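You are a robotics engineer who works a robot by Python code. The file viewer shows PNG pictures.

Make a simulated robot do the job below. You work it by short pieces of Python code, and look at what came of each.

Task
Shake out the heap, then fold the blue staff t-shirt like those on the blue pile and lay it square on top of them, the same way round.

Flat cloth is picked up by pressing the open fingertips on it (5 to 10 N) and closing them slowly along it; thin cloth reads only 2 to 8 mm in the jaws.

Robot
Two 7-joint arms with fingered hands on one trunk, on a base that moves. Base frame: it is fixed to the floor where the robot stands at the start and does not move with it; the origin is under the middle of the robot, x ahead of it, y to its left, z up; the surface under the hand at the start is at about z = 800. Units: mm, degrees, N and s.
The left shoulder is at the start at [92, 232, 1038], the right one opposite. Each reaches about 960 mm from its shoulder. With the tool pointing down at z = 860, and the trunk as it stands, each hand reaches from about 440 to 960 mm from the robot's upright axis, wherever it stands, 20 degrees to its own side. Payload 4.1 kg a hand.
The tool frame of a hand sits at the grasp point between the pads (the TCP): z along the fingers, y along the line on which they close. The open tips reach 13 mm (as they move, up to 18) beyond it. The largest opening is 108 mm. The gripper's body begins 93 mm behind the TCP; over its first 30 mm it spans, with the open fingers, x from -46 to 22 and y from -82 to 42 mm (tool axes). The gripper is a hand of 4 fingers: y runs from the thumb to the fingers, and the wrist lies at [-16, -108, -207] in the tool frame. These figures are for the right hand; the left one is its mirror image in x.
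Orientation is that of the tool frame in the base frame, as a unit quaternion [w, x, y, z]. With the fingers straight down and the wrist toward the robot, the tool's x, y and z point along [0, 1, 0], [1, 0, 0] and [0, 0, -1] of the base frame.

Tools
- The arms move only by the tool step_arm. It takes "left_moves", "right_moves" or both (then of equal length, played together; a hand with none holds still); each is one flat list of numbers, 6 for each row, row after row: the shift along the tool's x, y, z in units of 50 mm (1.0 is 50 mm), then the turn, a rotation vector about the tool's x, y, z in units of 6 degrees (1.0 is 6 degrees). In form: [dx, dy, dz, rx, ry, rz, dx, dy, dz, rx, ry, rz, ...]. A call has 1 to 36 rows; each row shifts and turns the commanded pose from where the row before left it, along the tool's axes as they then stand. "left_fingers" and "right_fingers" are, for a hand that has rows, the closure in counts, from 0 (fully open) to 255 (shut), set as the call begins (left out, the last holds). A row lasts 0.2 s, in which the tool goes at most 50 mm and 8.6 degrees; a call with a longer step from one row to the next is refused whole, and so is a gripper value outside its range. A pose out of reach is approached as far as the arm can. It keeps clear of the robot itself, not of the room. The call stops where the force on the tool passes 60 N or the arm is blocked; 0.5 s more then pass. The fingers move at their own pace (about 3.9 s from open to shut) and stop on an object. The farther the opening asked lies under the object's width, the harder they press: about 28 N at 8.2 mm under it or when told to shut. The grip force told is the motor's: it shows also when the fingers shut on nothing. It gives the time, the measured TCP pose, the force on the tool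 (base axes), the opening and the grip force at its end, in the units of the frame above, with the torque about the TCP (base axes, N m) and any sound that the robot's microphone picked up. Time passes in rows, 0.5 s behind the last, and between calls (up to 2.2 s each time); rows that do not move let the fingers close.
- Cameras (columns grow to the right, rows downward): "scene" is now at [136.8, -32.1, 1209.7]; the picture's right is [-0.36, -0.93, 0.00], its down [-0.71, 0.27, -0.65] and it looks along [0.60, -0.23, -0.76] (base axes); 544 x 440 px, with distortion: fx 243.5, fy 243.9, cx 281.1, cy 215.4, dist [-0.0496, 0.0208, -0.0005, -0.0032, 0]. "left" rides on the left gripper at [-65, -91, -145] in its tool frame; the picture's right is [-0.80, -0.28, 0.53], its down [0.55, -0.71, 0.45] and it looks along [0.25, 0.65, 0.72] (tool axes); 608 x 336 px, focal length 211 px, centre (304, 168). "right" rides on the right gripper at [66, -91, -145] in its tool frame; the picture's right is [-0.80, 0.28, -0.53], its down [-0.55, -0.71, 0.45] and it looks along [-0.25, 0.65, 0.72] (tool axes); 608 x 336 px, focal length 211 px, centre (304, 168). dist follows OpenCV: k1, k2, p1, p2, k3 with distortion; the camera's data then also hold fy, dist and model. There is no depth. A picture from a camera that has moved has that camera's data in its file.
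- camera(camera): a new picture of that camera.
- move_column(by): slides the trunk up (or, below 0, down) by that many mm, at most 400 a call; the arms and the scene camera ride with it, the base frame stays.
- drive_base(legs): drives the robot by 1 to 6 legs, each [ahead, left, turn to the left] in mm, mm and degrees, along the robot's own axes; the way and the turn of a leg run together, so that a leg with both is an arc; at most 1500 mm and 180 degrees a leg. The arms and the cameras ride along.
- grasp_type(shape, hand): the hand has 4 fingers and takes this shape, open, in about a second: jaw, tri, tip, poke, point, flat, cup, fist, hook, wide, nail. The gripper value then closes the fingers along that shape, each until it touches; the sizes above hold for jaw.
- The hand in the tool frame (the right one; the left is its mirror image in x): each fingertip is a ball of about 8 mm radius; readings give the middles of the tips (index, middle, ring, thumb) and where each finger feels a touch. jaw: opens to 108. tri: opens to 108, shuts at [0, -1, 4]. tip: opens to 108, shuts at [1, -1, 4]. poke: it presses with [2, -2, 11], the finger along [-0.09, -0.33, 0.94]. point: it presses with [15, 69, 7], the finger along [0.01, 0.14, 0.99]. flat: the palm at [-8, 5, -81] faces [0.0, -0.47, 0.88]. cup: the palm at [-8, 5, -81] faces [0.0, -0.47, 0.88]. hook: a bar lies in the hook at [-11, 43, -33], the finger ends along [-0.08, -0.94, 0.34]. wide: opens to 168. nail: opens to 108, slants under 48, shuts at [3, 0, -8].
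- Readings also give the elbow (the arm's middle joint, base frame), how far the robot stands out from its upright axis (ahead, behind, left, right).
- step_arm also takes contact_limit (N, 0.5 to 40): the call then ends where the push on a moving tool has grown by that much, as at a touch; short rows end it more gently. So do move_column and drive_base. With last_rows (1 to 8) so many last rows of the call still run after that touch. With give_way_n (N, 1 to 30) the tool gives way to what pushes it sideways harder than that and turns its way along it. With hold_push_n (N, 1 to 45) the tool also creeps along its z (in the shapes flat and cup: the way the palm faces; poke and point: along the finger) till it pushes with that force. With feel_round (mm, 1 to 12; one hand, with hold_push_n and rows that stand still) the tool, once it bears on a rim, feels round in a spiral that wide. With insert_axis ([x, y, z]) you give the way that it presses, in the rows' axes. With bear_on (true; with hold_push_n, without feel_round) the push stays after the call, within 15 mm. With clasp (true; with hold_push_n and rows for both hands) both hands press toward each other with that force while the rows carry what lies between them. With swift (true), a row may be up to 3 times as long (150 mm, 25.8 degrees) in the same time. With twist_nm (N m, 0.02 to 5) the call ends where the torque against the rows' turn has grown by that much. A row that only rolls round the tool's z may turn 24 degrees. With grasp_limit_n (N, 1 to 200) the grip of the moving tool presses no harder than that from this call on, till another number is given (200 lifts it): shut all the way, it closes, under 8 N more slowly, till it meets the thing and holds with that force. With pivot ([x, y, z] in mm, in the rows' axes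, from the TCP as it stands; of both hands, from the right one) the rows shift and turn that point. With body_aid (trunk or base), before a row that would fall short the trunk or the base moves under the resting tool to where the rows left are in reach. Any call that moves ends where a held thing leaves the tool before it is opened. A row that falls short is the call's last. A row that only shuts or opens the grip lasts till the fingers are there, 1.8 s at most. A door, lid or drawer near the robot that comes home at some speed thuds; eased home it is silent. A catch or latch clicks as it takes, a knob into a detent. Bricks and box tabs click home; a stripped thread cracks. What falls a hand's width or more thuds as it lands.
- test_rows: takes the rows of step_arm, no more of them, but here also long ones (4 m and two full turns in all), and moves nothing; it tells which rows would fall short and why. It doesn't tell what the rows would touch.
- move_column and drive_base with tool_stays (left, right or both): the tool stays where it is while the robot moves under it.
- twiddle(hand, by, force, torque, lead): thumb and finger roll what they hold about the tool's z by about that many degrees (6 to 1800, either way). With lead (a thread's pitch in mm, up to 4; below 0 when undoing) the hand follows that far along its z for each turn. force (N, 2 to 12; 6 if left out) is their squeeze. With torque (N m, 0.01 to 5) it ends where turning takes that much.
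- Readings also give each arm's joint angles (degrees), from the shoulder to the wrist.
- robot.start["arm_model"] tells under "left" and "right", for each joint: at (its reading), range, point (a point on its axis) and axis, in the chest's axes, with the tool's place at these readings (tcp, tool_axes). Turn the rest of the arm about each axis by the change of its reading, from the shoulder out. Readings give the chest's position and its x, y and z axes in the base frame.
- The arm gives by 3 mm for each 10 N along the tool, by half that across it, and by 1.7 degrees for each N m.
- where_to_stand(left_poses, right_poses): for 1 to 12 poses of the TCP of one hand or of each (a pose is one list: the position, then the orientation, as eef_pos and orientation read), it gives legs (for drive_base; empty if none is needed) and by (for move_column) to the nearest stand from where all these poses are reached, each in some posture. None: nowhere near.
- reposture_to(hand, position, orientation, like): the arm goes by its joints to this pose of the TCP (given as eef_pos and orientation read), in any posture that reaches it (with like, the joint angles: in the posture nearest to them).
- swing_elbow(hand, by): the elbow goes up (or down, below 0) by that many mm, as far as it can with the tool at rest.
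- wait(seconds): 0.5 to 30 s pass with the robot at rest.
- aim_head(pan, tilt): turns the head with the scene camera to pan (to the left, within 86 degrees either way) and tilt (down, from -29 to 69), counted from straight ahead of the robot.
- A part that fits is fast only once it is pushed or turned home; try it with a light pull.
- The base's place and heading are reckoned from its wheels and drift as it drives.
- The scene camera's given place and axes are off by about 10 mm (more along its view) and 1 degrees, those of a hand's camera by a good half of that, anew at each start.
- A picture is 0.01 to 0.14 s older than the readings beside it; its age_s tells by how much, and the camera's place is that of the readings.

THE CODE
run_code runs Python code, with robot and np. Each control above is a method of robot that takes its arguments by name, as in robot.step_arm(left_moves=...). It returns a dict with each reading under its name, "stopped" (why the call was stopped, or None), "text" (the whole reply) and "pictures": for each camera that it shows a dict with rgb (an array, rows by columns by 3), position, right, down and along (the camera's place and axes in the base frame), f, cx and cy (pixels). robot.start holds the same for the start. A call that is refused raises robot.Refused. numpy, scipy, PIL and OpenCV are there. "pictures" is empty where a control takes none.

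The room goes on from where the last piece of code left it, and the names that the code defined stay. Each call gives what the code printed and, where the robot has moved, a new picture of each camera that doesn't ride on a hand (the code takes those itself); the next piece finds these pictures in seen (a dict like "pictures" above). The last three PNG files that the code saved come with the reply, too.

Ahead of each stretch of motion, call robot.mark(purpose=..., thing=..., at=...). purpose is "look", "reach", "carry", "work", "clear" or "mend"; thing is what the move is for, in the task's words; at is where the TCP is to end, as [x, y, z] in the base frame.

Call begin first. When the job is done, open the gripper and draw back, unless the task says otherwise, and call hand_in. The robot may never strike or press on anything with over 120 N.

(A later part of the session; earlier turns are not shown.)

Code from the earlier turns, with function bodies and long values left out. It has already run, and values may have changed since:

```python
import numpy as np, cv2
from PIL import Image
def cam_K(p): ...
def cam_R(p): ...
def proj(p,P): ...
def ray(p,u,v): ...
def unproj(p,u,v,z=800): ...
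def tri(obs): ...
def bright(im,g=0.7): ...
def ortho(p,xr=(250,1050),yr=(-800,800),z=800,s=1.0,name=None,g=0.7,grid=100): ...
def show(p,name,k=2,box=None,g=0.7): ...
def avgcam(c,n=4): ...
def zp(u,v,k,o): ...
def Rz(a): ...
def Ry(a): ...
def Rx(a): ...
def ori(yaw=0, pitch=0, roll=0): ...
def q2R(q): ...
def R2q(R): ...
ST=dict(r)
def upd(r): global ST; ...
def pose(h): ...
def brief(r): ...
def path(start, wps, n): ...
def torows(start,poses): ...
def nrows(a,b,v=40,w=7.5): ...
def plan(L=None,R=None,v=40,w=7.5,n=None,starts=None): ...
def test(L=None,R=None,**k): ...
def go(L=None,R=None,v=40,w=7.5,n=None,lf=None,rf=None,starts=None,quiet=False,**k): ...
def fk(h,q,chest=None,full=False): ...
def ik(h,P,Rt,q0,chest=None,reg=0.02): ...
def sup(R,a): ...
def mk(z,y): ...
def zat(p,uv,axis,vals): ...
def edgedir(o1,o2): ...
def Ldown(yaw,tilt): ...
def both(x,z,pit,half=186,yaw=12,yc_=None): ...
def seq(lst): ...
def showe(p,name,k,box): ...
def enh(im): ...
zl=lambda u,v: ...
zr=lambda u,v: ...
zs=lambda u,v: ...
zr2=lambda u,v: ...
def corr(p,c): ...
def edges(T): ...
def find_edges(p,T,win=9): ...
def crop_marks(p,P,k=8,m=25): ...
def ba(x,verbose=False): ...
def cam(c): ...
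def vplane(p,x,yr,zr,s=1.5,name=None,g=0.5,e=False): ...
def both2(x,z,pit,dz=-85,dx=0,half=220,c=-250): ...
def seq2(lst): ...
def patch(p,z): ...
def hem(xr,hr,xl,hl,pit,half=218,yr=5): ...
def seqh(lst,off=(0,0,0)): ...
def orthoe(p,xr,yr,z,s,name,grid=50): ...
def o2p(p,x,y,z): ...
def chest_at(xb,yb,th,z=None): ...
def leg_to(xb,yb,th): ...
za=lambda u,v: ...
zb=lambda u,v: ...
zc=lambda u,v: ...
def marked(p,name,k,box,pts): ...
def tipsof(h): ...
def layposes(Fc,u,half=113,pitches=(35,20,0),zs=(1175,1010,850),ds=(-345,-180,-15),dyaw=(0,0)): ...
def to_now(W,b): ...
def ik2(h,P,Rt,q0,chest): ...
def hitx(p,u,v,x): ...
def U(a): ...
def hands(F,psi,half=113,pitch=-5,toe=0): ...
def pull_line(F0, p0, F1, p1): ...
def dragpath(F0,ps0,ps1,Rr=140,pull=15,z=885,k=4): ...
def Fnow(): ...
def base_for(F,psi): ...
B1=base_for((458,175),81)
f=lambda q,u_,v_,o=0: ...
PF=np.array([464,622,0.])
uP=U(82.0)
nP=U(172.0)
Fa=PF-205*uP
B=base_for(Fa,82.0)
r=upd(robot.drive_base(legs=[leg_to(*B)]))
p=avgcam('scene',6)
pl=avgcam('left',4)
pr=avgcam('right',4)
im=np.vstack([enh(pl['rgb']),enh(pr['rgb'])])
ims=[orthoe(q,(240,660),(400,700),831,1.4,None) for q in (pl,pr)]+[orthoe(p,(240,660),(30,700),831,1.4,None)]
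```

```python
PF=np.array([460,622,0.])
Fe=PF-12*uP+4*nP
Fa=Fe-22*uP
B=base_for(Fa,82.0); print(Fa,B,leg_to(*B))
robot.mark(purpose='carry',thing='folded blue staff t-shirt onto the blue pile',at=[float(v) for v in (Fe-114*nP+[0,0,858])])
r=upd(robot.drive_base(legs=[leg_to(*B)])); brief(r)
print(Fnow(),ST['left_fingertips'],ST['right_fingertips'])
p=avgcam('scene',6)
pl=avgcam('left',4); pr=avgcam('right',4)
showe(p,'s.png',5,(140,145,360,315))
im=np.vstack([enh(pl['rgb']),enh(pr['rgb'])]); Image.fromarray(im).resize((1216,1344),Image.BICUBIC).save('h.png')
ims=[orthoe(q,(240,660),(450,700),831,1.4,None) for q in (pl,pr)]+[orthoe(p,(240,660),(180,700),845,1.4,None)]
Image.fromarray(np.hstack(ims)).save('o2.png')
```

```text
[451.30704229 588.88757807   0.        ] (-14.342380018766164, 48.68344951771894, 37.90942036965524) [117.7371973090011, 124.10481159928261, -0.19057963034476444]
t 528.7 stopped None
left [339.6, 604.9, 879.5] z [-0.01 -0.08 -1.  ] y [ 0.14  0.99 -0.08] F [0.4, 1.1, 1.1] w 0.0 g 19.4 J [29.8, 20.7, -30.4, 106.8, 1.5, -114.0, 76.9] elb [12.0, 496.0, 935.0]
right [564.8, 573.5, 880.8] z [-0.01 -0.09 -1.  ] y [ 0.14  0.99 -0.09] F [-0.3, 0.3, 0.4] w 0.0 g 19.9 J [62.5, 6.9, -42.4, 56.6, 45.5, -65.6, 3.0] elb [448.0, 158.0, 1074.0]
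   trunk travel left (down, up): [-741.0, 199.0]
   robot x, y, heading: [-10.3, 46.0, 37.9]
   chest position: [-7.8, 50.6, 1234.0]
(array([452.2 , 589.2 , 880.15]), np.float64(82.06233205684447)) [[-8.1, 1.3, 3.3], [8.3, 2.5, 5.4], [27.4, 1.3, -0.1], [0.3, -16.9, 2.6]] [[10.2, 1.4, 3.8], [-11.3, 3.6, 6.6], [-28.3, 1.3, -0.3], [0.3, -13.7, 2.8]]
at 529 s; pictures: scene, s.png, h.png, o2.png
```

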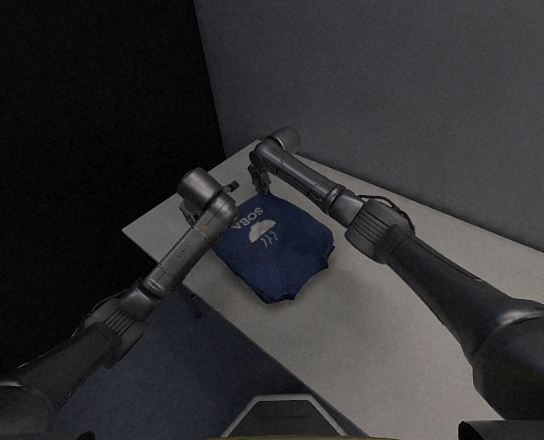

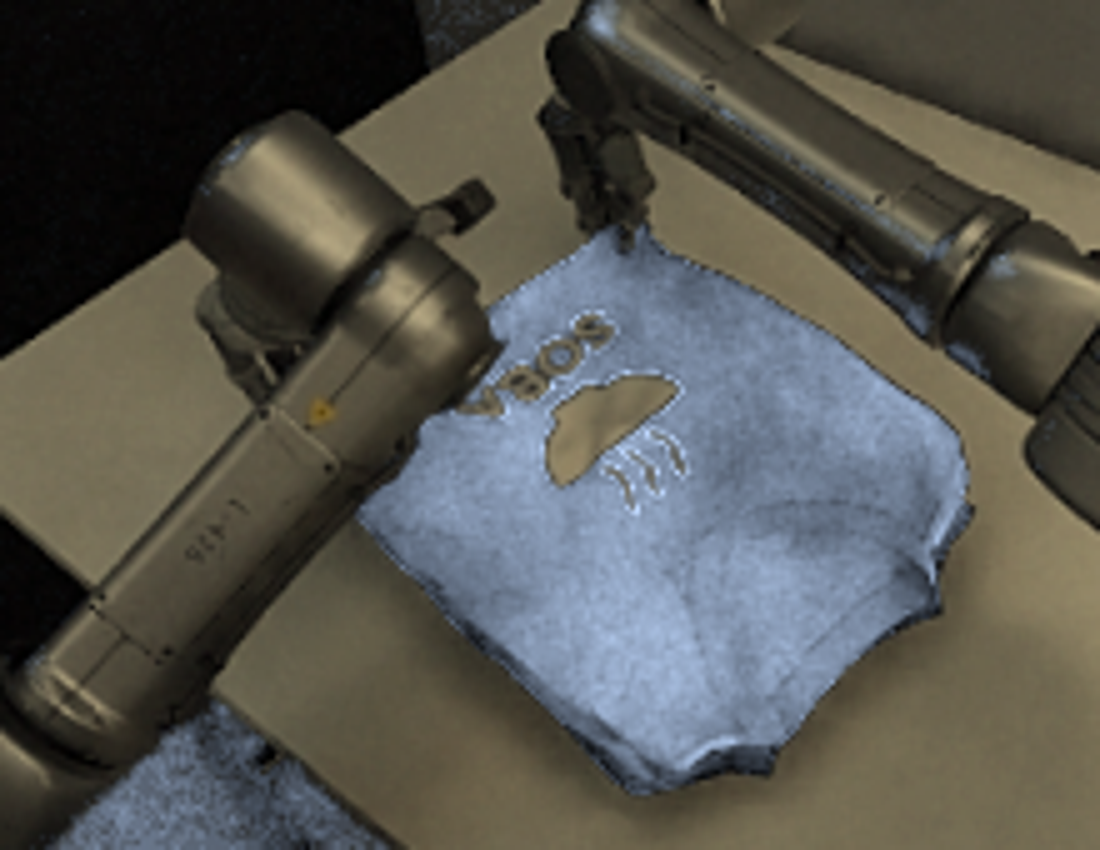

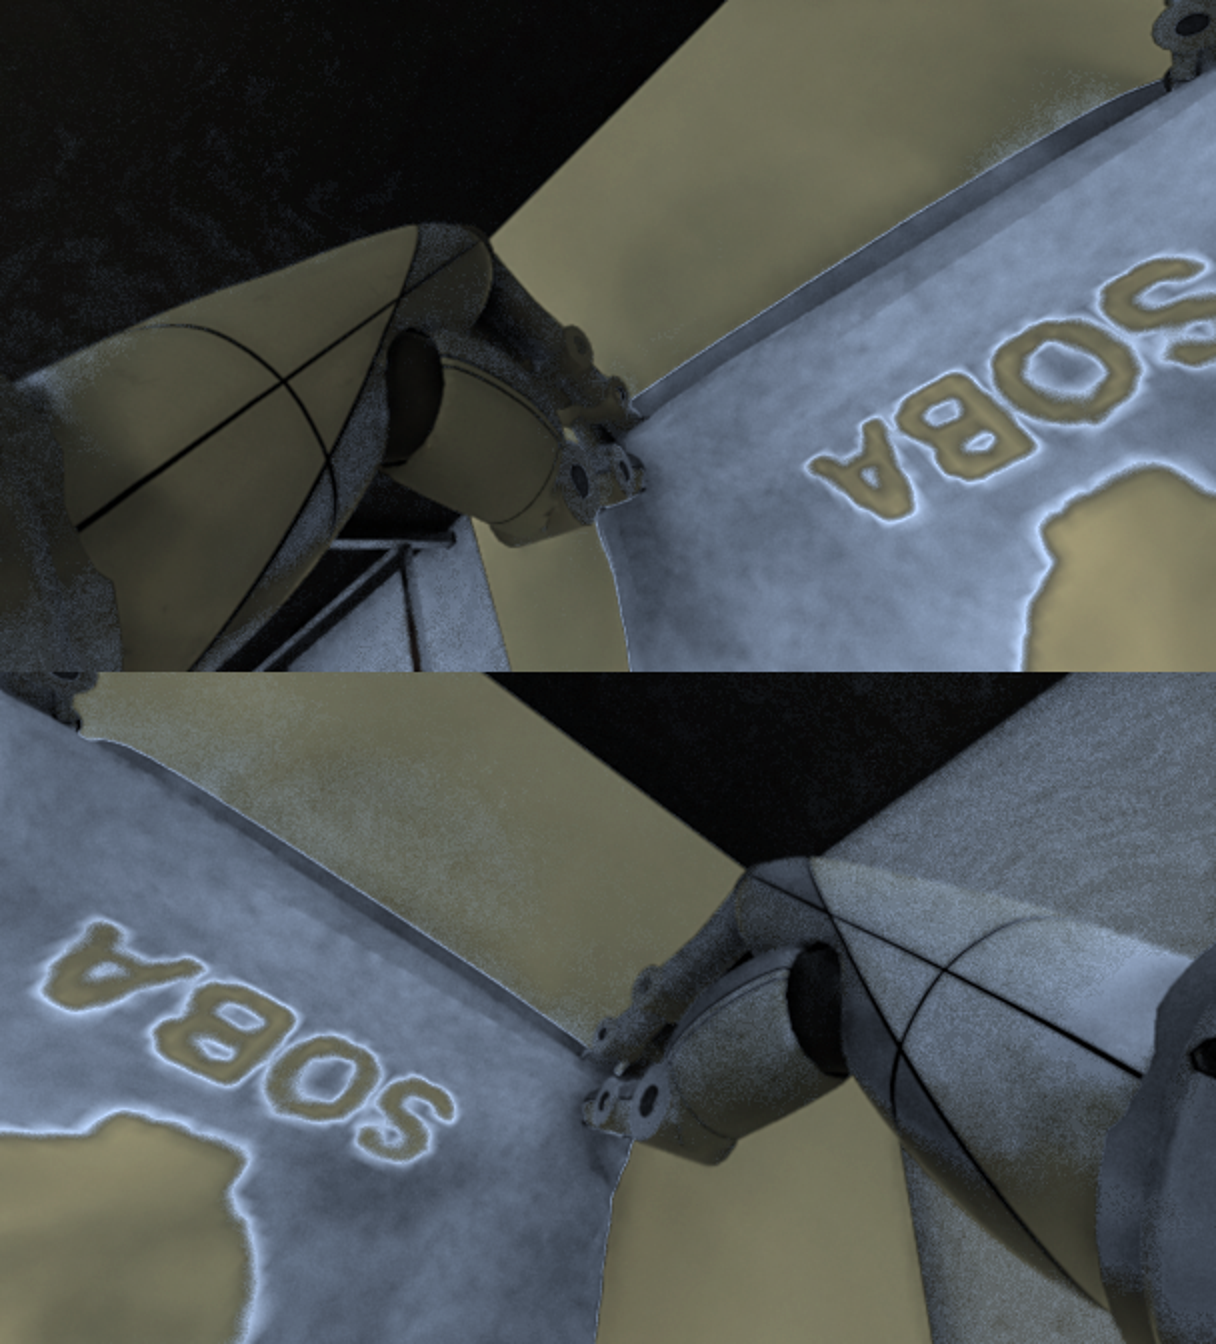

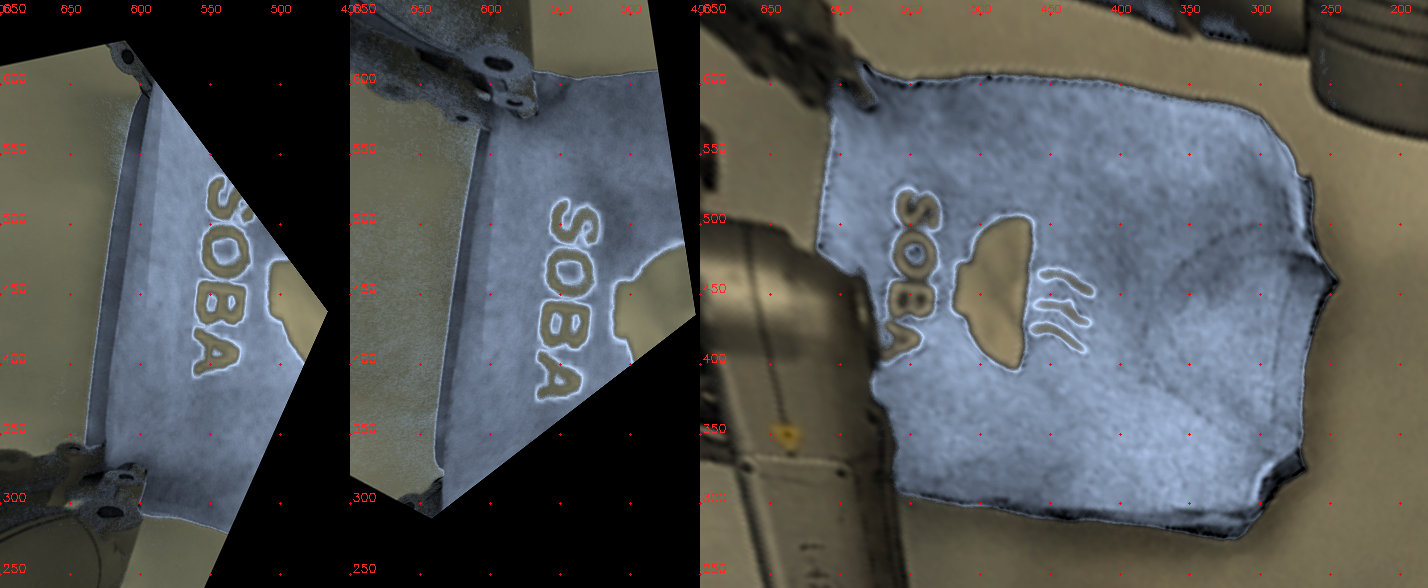

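```python
Fe=PF-13*uP+4*nP
hl,hr=hands(Fe+[0,0,856],82.0,half=114,pitch=-5)
hl2,hr2=hands(Fe+12*uP+[0,0,858],82.0,half=114,pitch=-5)
hl3,hr3=hands(Fe+12*uP+[0,0,910],82.0,half=114,pitch=0)
t=robot.test_rows(**plan([hl,hl2,hl3],[hr,hr2,hr3],n=[5,3,3]))['text']; print(t)
if t.startswith('every'):
    r=go([hl],[hr],n=[5])
    p=avgcam('scene',6)
    pl=avgcam('left',4); pr=avgcam('right',4)
    showe(p,'s.png',5,(140,145,360,315))
    im=np.vstack([enh(pl['rgb']),enh(pr['rgb'])]); Image.fromarray(im).resize((912,1008),Image.BICUBIC).save('h.png')
    ims=[orthoe(q,(240,660),(450,700),850,1.4,None) for q in (pl,pr)]+[orthoe(p,(240,660),(180,700),848,1.4,None)]
    Image.fromarray(np.hstack(ims)).save('o2.png')
```

```text
every row is in reach
left fingertips at the last pose, as now bent (base frame): [[352.0, 637.0, 906.0], [336.0, 641.0, 904.0], [316.0, 642.0, 910.0], [341.0, 620.0, 907.0]]
right fingertips at the last pose, as now bent (base frame): [[559.0, 608.0, 906.0], [580.0, 608.0, 904.0], [597.0, 602.0, 910.0], [567.0, 591.0, 907.0]]
t 530.4 stopped None
left [340.9, 624.7, 858.2] z [-0.01 -0.09 -1.  ] y [ 0.14  0.99 -0.09] F [0.4, -0.5, 5.0] w 0.0 g 20.0 J [29.2, 21.6, -29.8, 102.6, 2.2, -108.9, 76.3] elb [5.0, 499.0, 935.0]
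right [567.3, 593.4, 858.7] z [-0.01 -0.09 -1.  ] y [ 0.14  0.99 -0.09] F [-0.2, -2.6, 7.2] w 0.0 g 20.4 J [66.5, 2.2, -43.1, 42.6, 48.4, -59.1, -2.1] elb [427.0, 189.0, 1093.0]
   left joints allow a turn about the tool's z of: [260.0, -10.0]
   right joints allow a turn about the tool's z of: [30.0, -10.0]
   trunk travel left (down, up): [-741.0, 199.0]
   robot x, y, heading: [-10.4, 45.9, 37.9]
   chest position: [-9.2, 49.4, 1234.1]
at 530 s; pictures: scene, s.png, h.png, o2.png
```

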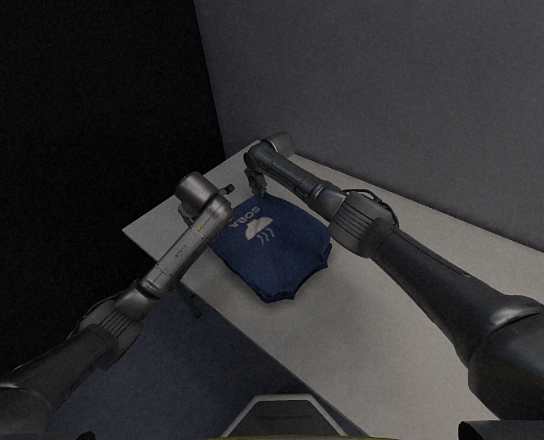

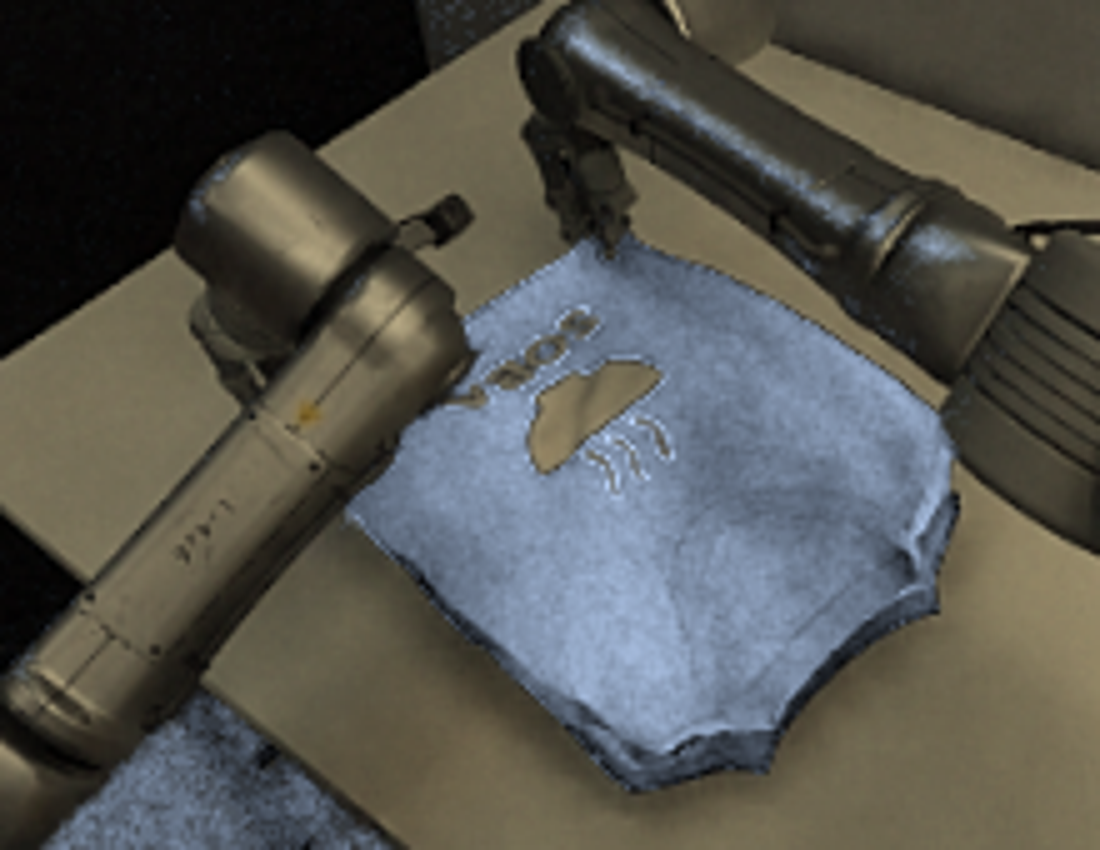

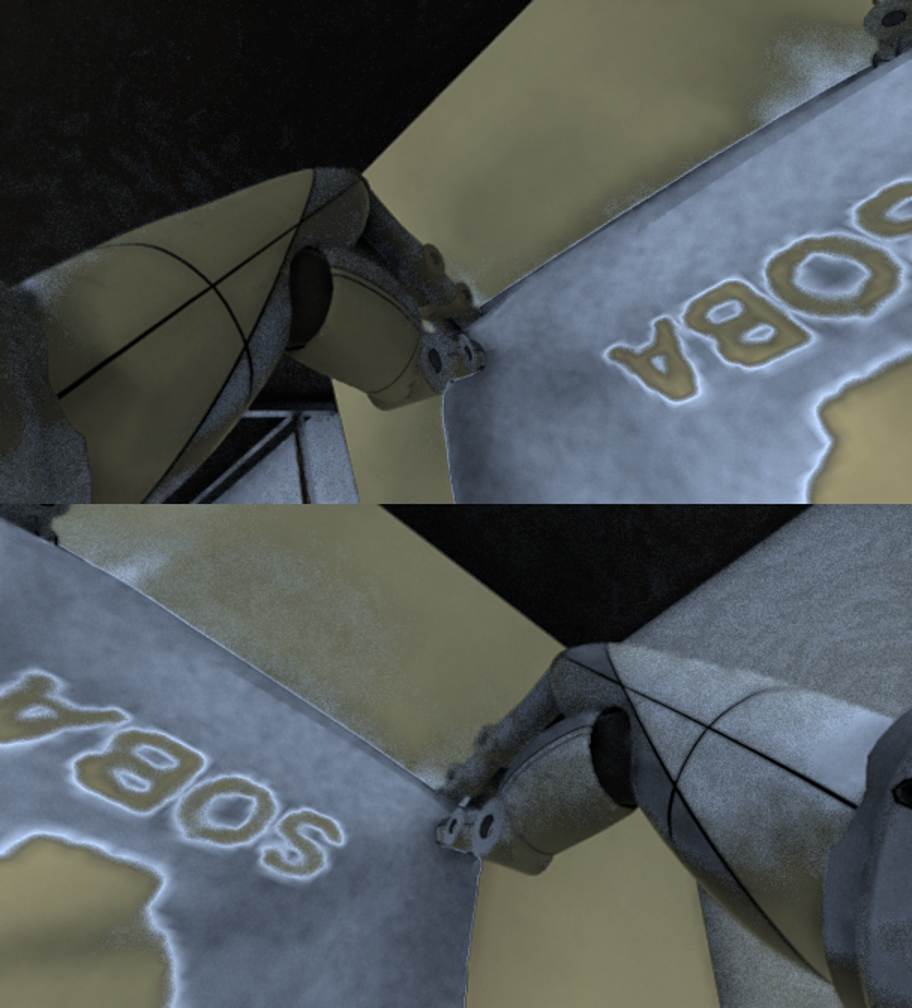

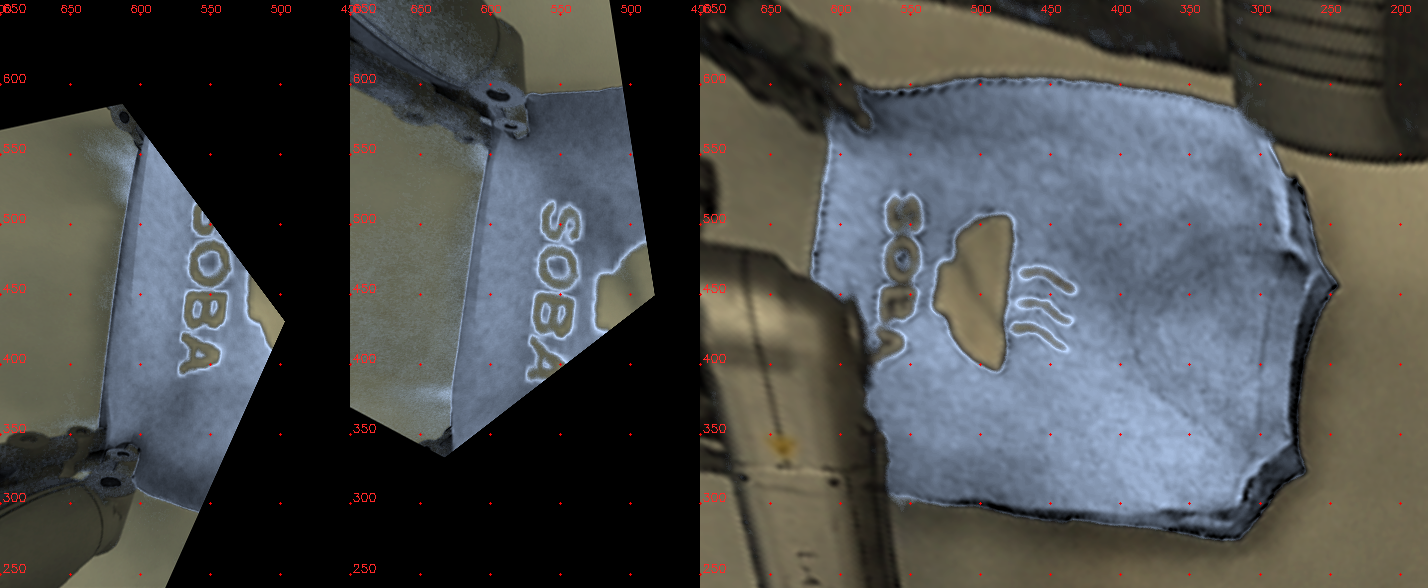

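```python
robot.mark(purpose='clear',thing='folded blue staff t-shirt',at=[568,603,925])
h1=hands(Fe+2*uP+[0,0,862],82.0,half=114,pitch=-5)
h2=hands(Fe+10*uP+[0,0,865],82.0,half=114,pitch=-5)
h3=hands(Fe+14*uP+[0,0,925],82.0,half=114,pitch=5)
L=[h1[0],h2[0],h3[0]]; R=[h1[1],h2[1],h3[1]]; n=[4,4,4]
t=robot.test_rows(**plan(L,R,n=n))['text']; print(t)
if t.startswith('every'):
    r=go(L,R,n=n,lf=150,rf=150)
    p=avgcam('scene',6)
    pl=avgcam('left',4); pr=avgcam('right',4)
    showe(p,'s.png',5,(140,145,360,315))
    im=np.vstack([enh(pl['rgb']),enh(pr['rgb'])]); Image.fromarray(im).resize((1216,1344),Image.BICUBIC).save('h.png')
    ims=[orthoe(q,(240,660),(400,700),852,1.4,None) for q in (pl,pr)]+[orthoe(p,(240,660),(180,700),852,1.4,None)]
    Image.fromarray(np.hstack(ims)).save('o2.png')
```

```text
every row is in reach
left fingertips at the last pose, as now bent (base frame): [[353.0, 640.0, 919.0], [337.0, 644.0, 917.0], [317.0, 644.0, 923.0], [342.0, 623.0, 918.0]]
right fingertips at the last pose, as now bent (base frame): [[559.0, 610.0, 918.0], [579.0, 611.0, 916.0], [597.0, 605.0, 922.0], [567.0, 594.0, 918.0]]
t 533.4 stopped None
left [344.0, 640.2, 923.3] z [ 0.01  0.09 -1.  ] y [0.14 0.99 0.09] F [-1.3, -0.9, -1.4] w 45.4 g 0.1 J [33.2, 24.2, -32.6, 107.3, -3.6, -113.5, 75.9] elb [16.0, 521.0, 955.0]
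right [569.2, 607.7, 922.6] z [ 0.01  0.09 -1.  ] y [0.14 0.99 0.09] F [-0.7, 2.0, -0.8] w 45.6 g 0.1 J [62.6, 7.0, -39.7, 59.4, 43.2, -59.1, 4.1] elb [450.0, 158.0, 1076.0]
   left joints allow a turn about the tool's z of: [280.0, -40.0]
   right joints allow a turn about the tool's z of: [30.0, -30.0]
   trunk travel left (down, up): [-741.0, 199.0]
   robot x, y, heading: [-10.3, 46.0, 37.9]
   chest position: [-7.6, 50.8, 1233.7]
at 533 s; pictures: scene, s.png, h.png, o2.png
```

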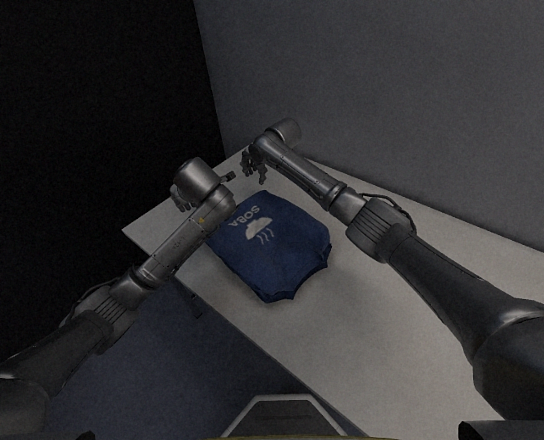

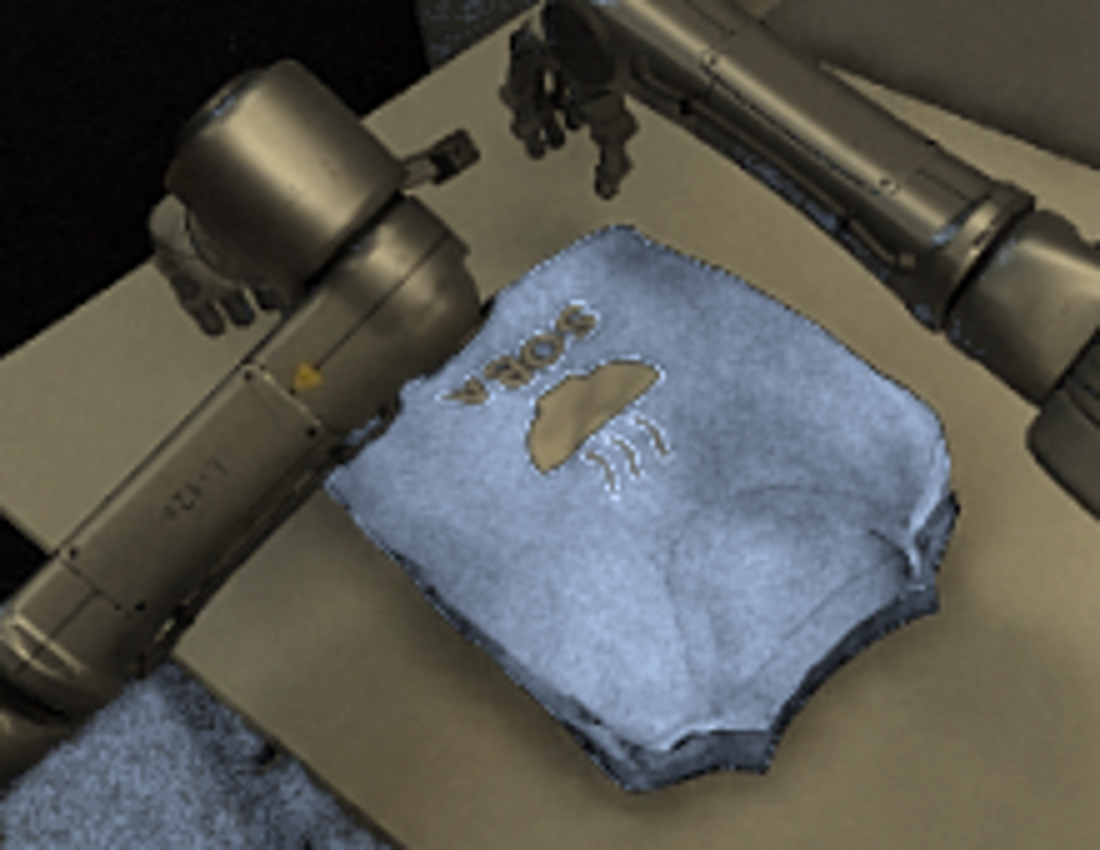

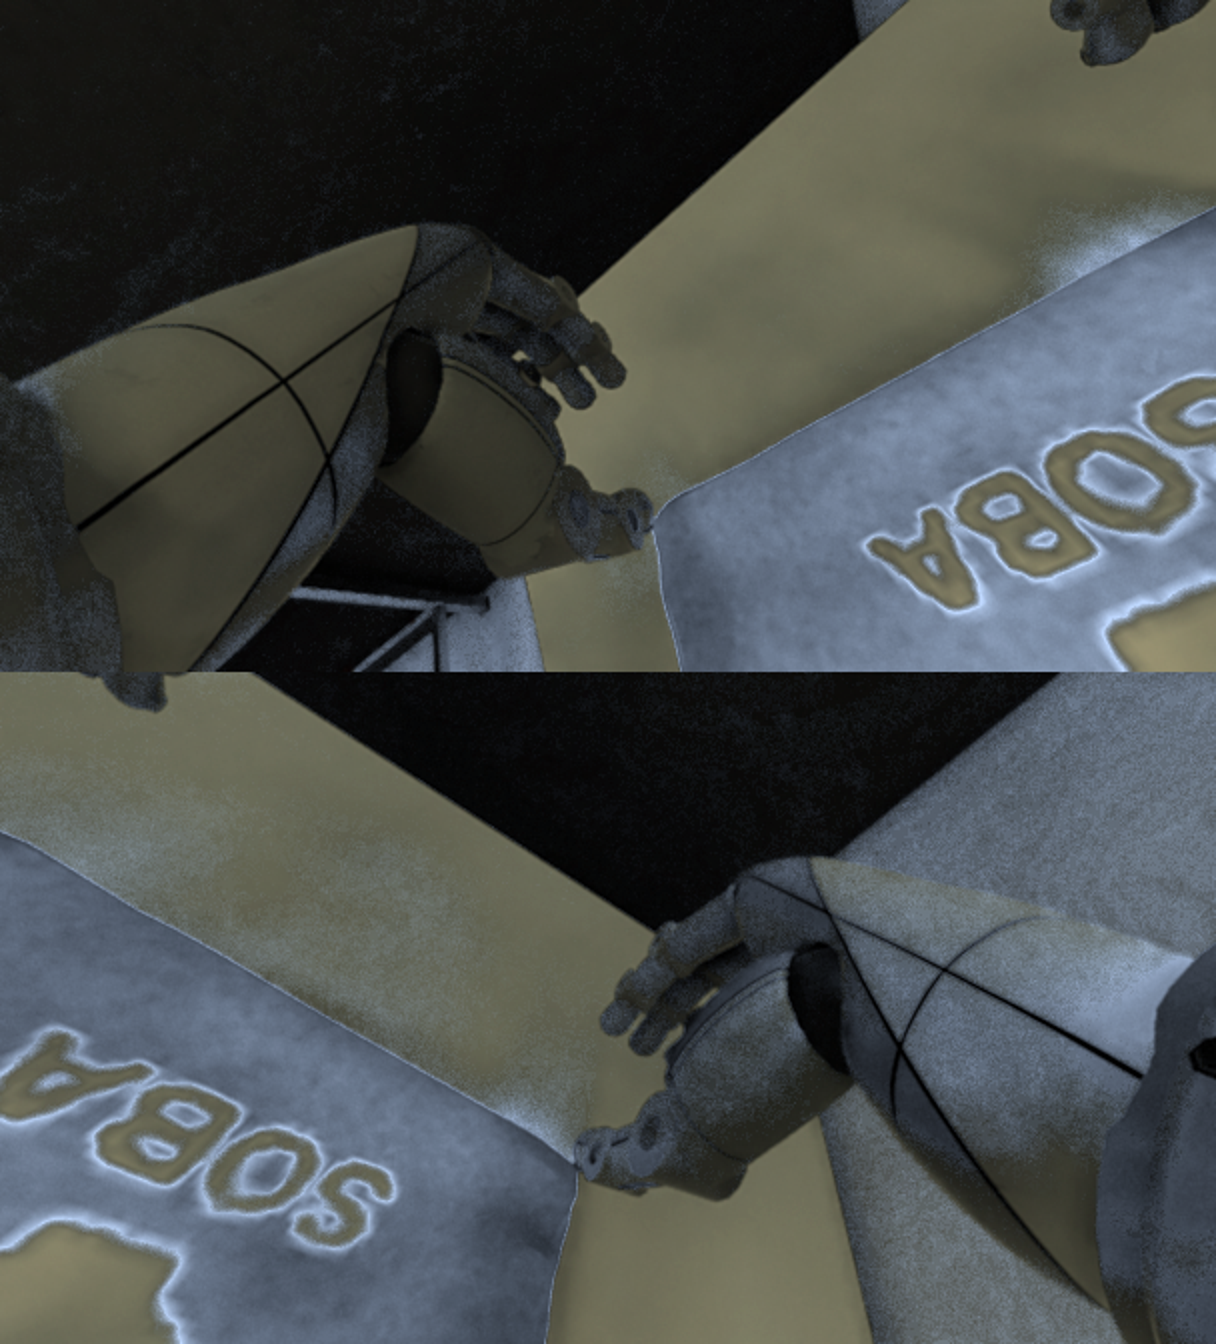

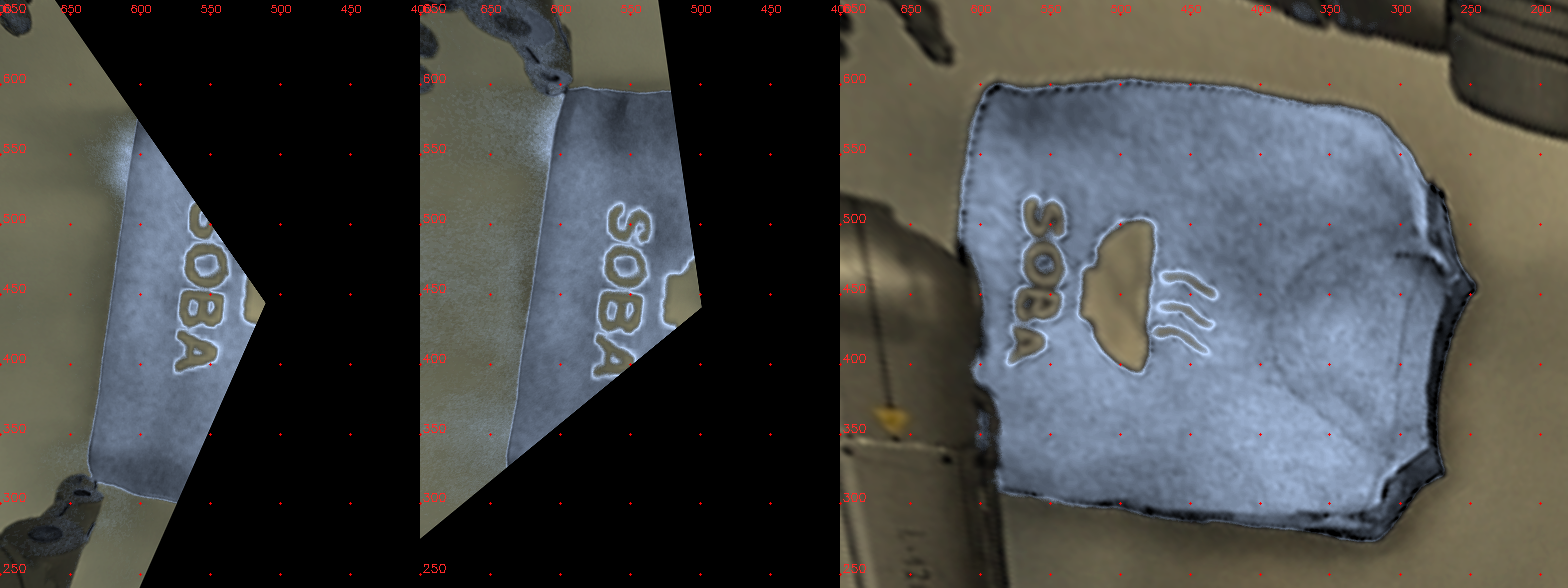

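```python
robot.mark(purpose='clear',thing='folded blue staff t-shirt',at=[600,300,1000])
L=[([300,620,965],ori(62,12)),([245,600,1000],ori(40,18))]
R=[([580,480,975],ori(78,6)),([600,300,1000],ori(72,6))]
n=[5,6]
t=robot.test_rows(**plan(L,R,n=n))['text']; print(t)
if t.startswith('every'):
    r=go(L,R,n=n,lf=60,rf=60)
    p=avgcam('scene',8)
    pl=avgcam('left',6); pr=avgcam('right',6)
    showe(p,'s.png',5,(150,150,370,320))
    im=np.vstack([enh(pl['rgb']),enh(pr['rgb'])]); Image.fromarray(im).resize((1216,1344),Image.BICUBIC).save('h.png')
    PO=np.array([(594,603),(326,641),(283,325),(336,283),(412,281),(487,259),(553,286)],float)
    ims=[]
    for q in (pl,pr,p):
        a=orthoe(q,(240,660),(220,680),852,1.3,None)
        cv2.polylines(a,[np.c_[(680-PO[:,1])*1.3,(660-PO[:,0])*1.3].round().astype(np.int32)],True,(0,255,0),1)
        ims.append(a)
    Image.fromarray(np.hstack(ims)).save('o2.png')
```

```text
every row is in reach
left fingertips at the last pose, as now bent (base frame): [[274.0, 612.0, 1004.0], [262.0, 626.0, 1004.0], [249.0, 639.0, 1008.0], [221.0, 583.0, 986.0]]
right fingertips at the last pose, as now bent (base frame): [[601.0, 330.0, 998.0], [619.0, 325.0, 998.0], [636.0, 320.0, 1002.0], [593.0, 270.0, 993.0]]
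t 536.8 stopped None
left [244.7, 598.4, 999.2] z [ 0.24  0.2  -0.95] y [0.73 0.61 0.31] F [-2.4, 1.5, 0.1] w 83.3 g 0.2 J [13.8, 46.3, -24.7, 143.1, 9.1, -88.2, 53.1] elb [-175.0, 556.0, 977.0]
right [599.9, 299.9, 999.6] z [ 0.03  0.1  -0.99] y [0.31 0.95 0.11] F [0.8, 2.9, 0.5] w 83.3 g 0.1 J [34.7, 38.4, -22.9, 120.6, 46.0, -83.6, 18.9] elb [507.0, -110.0, 1008.1]
   left joints allow a turn about the tool's z of: [270.0, -70.0]
   right joints allow a turn about the tool's z of: [60.0, -210.0]
   trunk travel left (down, up): [-741.0, 199.0]
   robot x, y, heading: [-10.3, 45.9, 37.9]
   chest position: [-8.5, 49.6, 1234.4]
at 537 s; pictures: scene, s.png, h.png, o2.png
```

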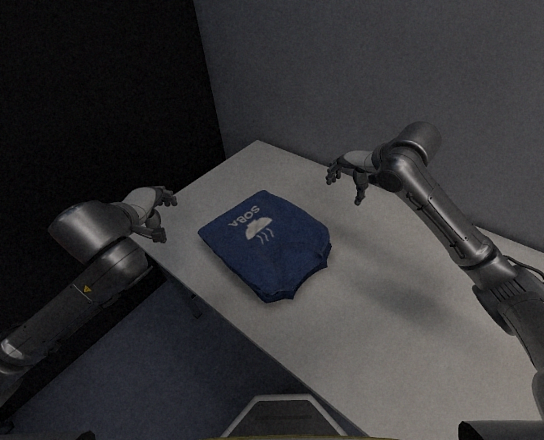

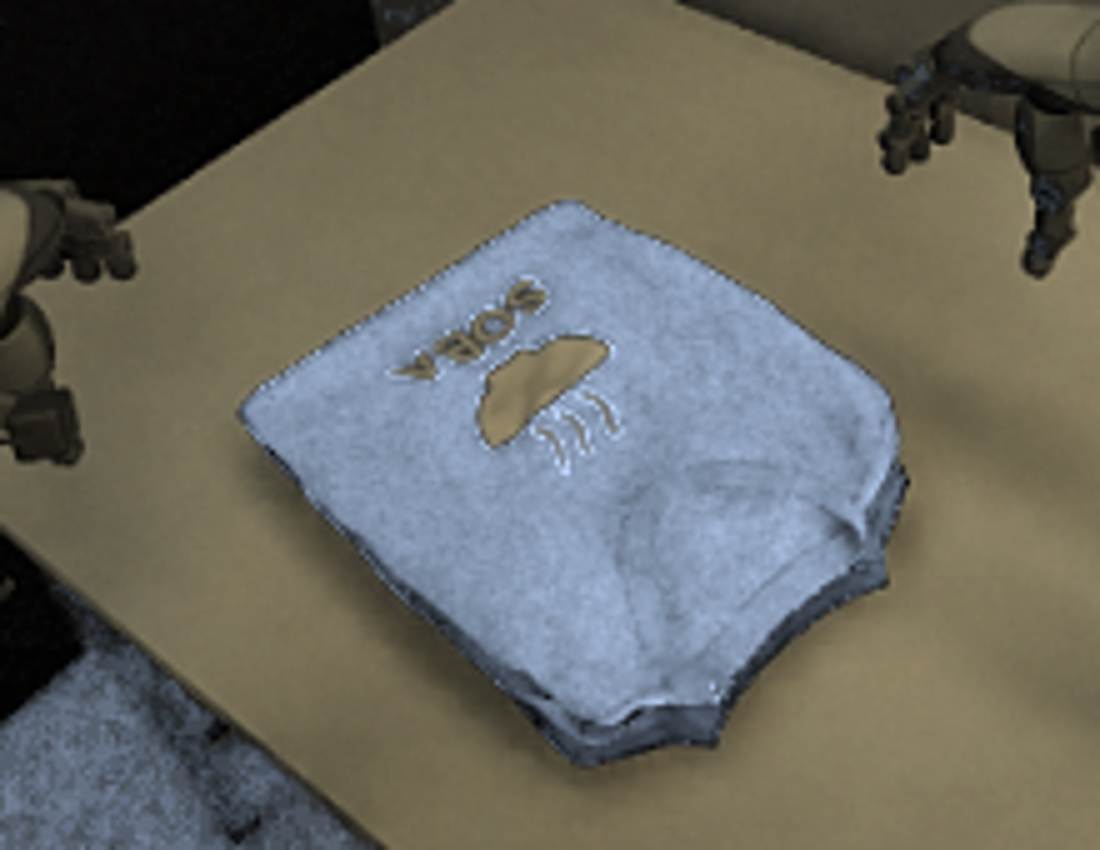

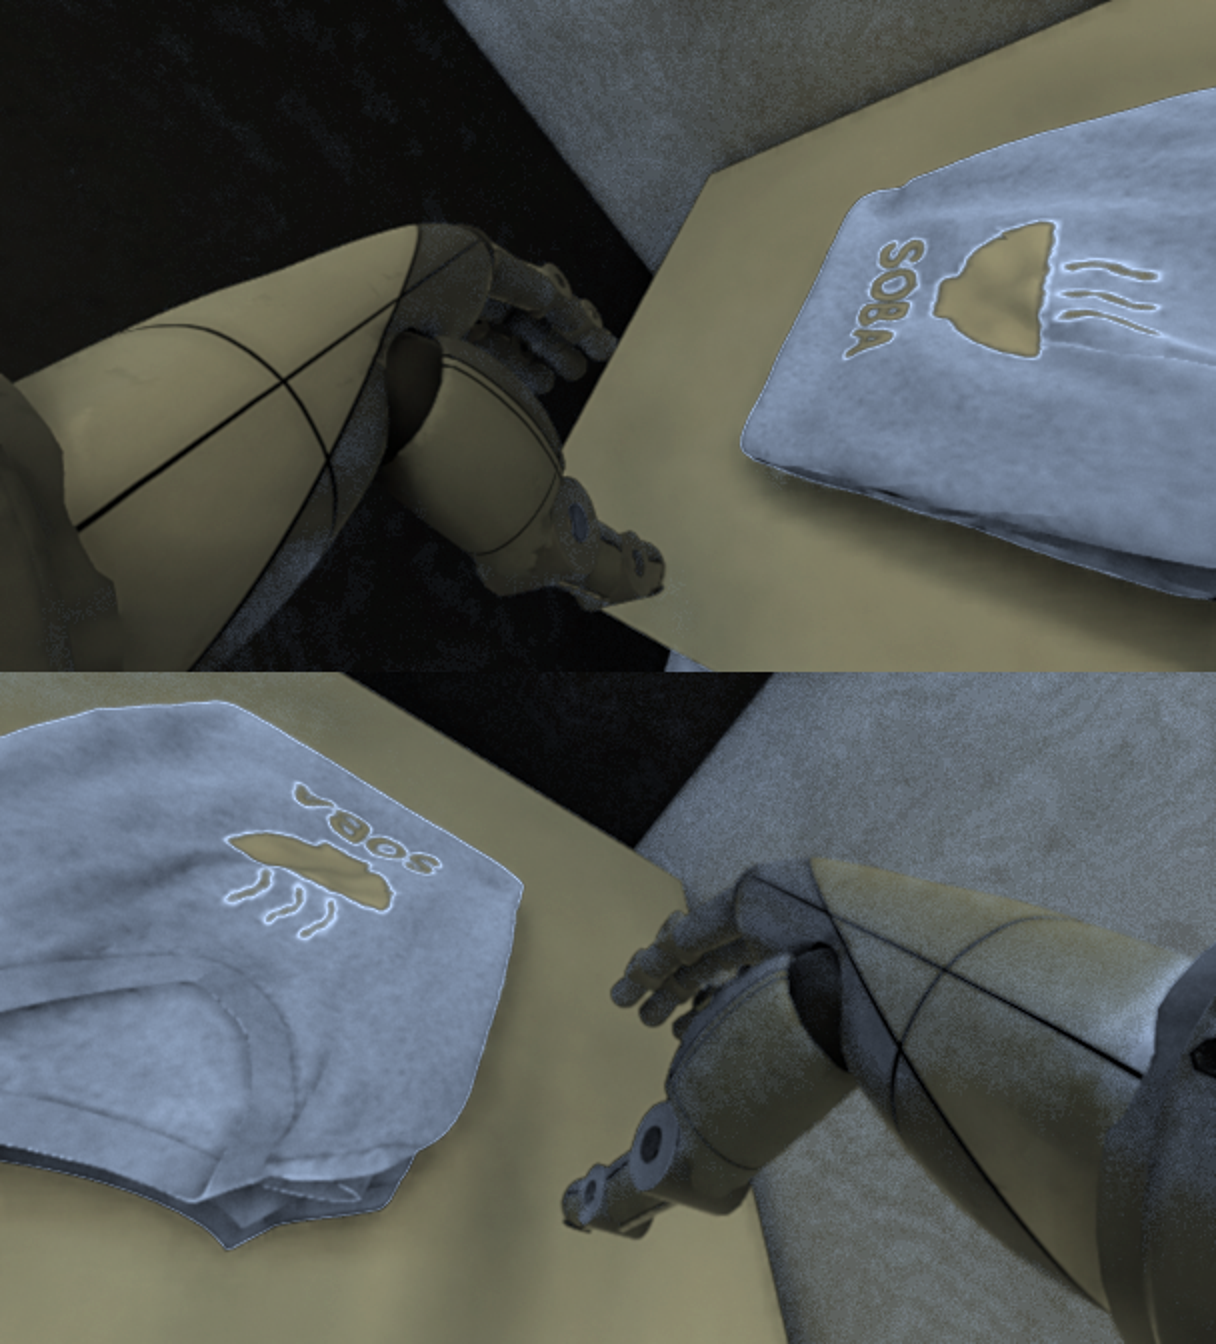

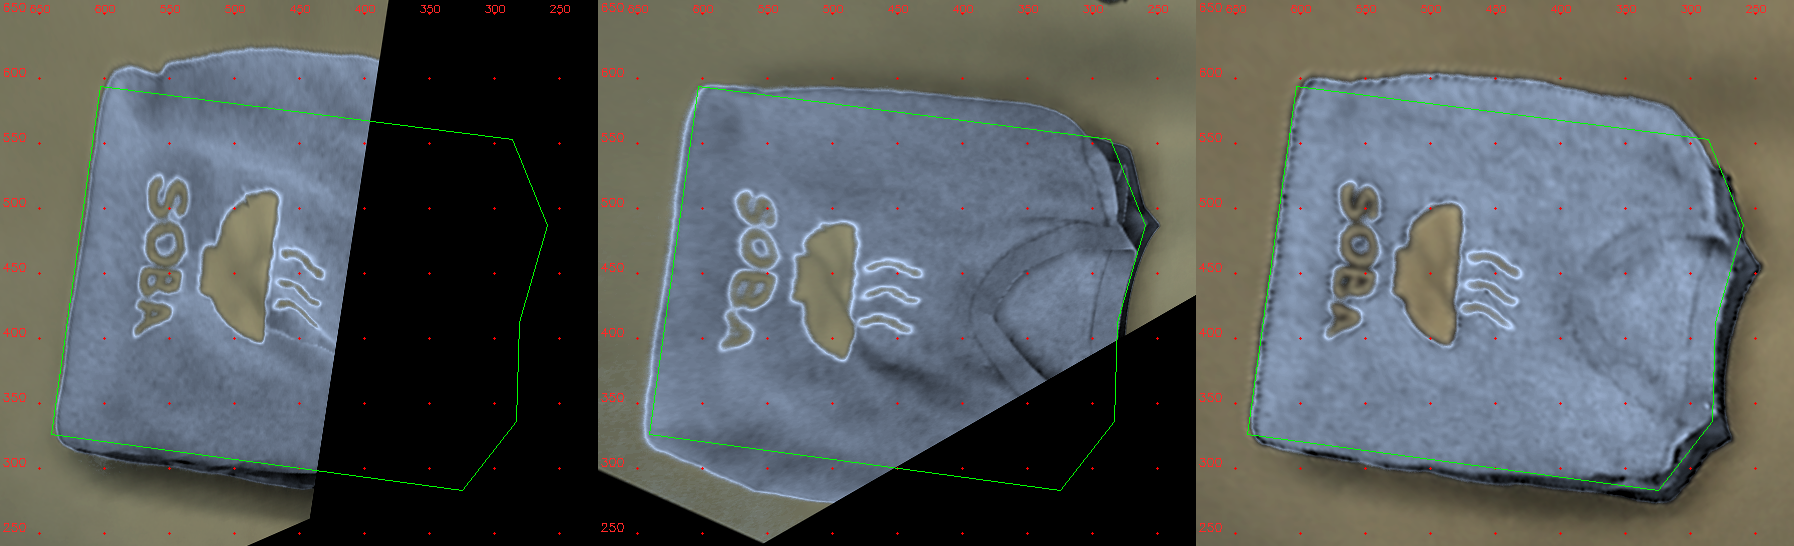

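```python
f=lambda q,u_,v_,o=0:(q,u_/2-0.5,(v_-o)/2-0.5)
g=lambda u_,v_:(p,150+u_/5-0.5,150+v_/5-0.5)
def inpile(P): d=np.array(P)-PF; return np.array([d@uP,d@nP,P[2]]).round()
for name,obs in {'bowl R':[f(pl,1052,224),f(pr,389,909,672),g(608,350)],'bowl L':[f(pl,1038,356),f(pr,229,838,672),g(498,446)],
  'fold far':[f(pl,862,197),f(pr,521,884,672),g(575,202)],'fold near':[f(pl,742,443),f(pr,226,703,672),g(241,412)],
  'neck R':[f(pr,200,1199,672),g(862,545)],'front neck':[f(pr,200,960,672),g(655,487)]}.items():
    P,e=tri(obs); print(name,P.round(),inpile(P),np.abs(e).max().round(1))
# visual hull of the blue cloth at a few heights
def bluemask(q):
    a=cv2.GaussianBlur(q['rgb'].astype(np.float32),(0,0),0.8); return ((a[...,2]-a[...,0])/(a.sum(2)+10)>0.12)
S,T=np.meshgrid(np.arange(-400,40,2.),np.arange(-190,190,2.))
ims=[]
for z_ in (842,852,862):
    P=PF+S.reshape(-1,1)*uP+T.reshape(-1,1)*nP+[0,0,z_]; ok=np.ones(len(P),bool)
    for q in (p,pl,pr):
        m=bluemask(q); uv=np.round(proj(q,P)).astype(int); ins=(uv[:,0]>=0)&(uv[:,0]<m.shape[1])&(uv[:,1]>=0)&(uv[:,1]<m.shape[0])
        v_=np.ones(len(P),bool); v_[ins]=m[uv[ins,1],uv[ins,0]]; ok&=v_
    ok=ok.reshape(S.shape)
    print(z_,'along',S[ok].min(),S[ok].max(),'across',[(s_,T[:,0][ok[:,int((s_+400)/2)]][[0,-1]].tolist()) for s_ in (-20,-80,-140,-200,-260,-300)])
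print([inpile(np.r_[c,0])[:2].tolist() for c in PO])
```

```text
bowl R [489. 469. 869.] [-148.  -50.  869.] 2.2
bowl L [390. 478. 865.] [-153.   49.  865.] 2.2
fold far [590. 585. 862.] [ -18. -134.  862.] 1.2
fold near [322. 632. 856.] [-10. 138. 856.] 0.9
neck R [469. 268. 854.] [-349.  -58.  854.] 0.9
front neck [420. 379. 872.] [-246.    6.  872.] 0.3
842 along -364.0 4.0 across [(-20, [-138.0, 136.0]), (-80, [-148.0, 140.0]), (-140, [-154.0, 138.0]), (-200, [-154.0, 140.0]), (-260, [-156.0, 138.0]), (-300, [-138.0, 140.0])]
852 along -366.0 -2.0 across [(-20, [-136.0, 138.0]), (-80, [-142.0, 142.0]), (-140, [-150.0, 142.0]), (-200, [-152.0, 146.0]), (-260, [-154.0, 140.0]), (-300, [-138.0, 142.0])]
862 along -370.0 -12.0 across [(-20, [-130.0, 136.0]), (-80, [-140.0, 144.0]), (-140, [-146.0, 146.0]), (-200, [-152.0, 146.0]), (-260, [-150.0, 144.0]), (-300, [-138.0, 142.0])]
[[-0.0, -135.0], [0.0, 135.0], [-319.0, 134.0], [-353.0, 76.0], [-344.0, 0.0], [-356.0, -77.0], [-320.0, -139.0]]
at 537 s; pictures: none, as the robot has not moved
```

Request:
hand_in()

```text
Handed in.
```

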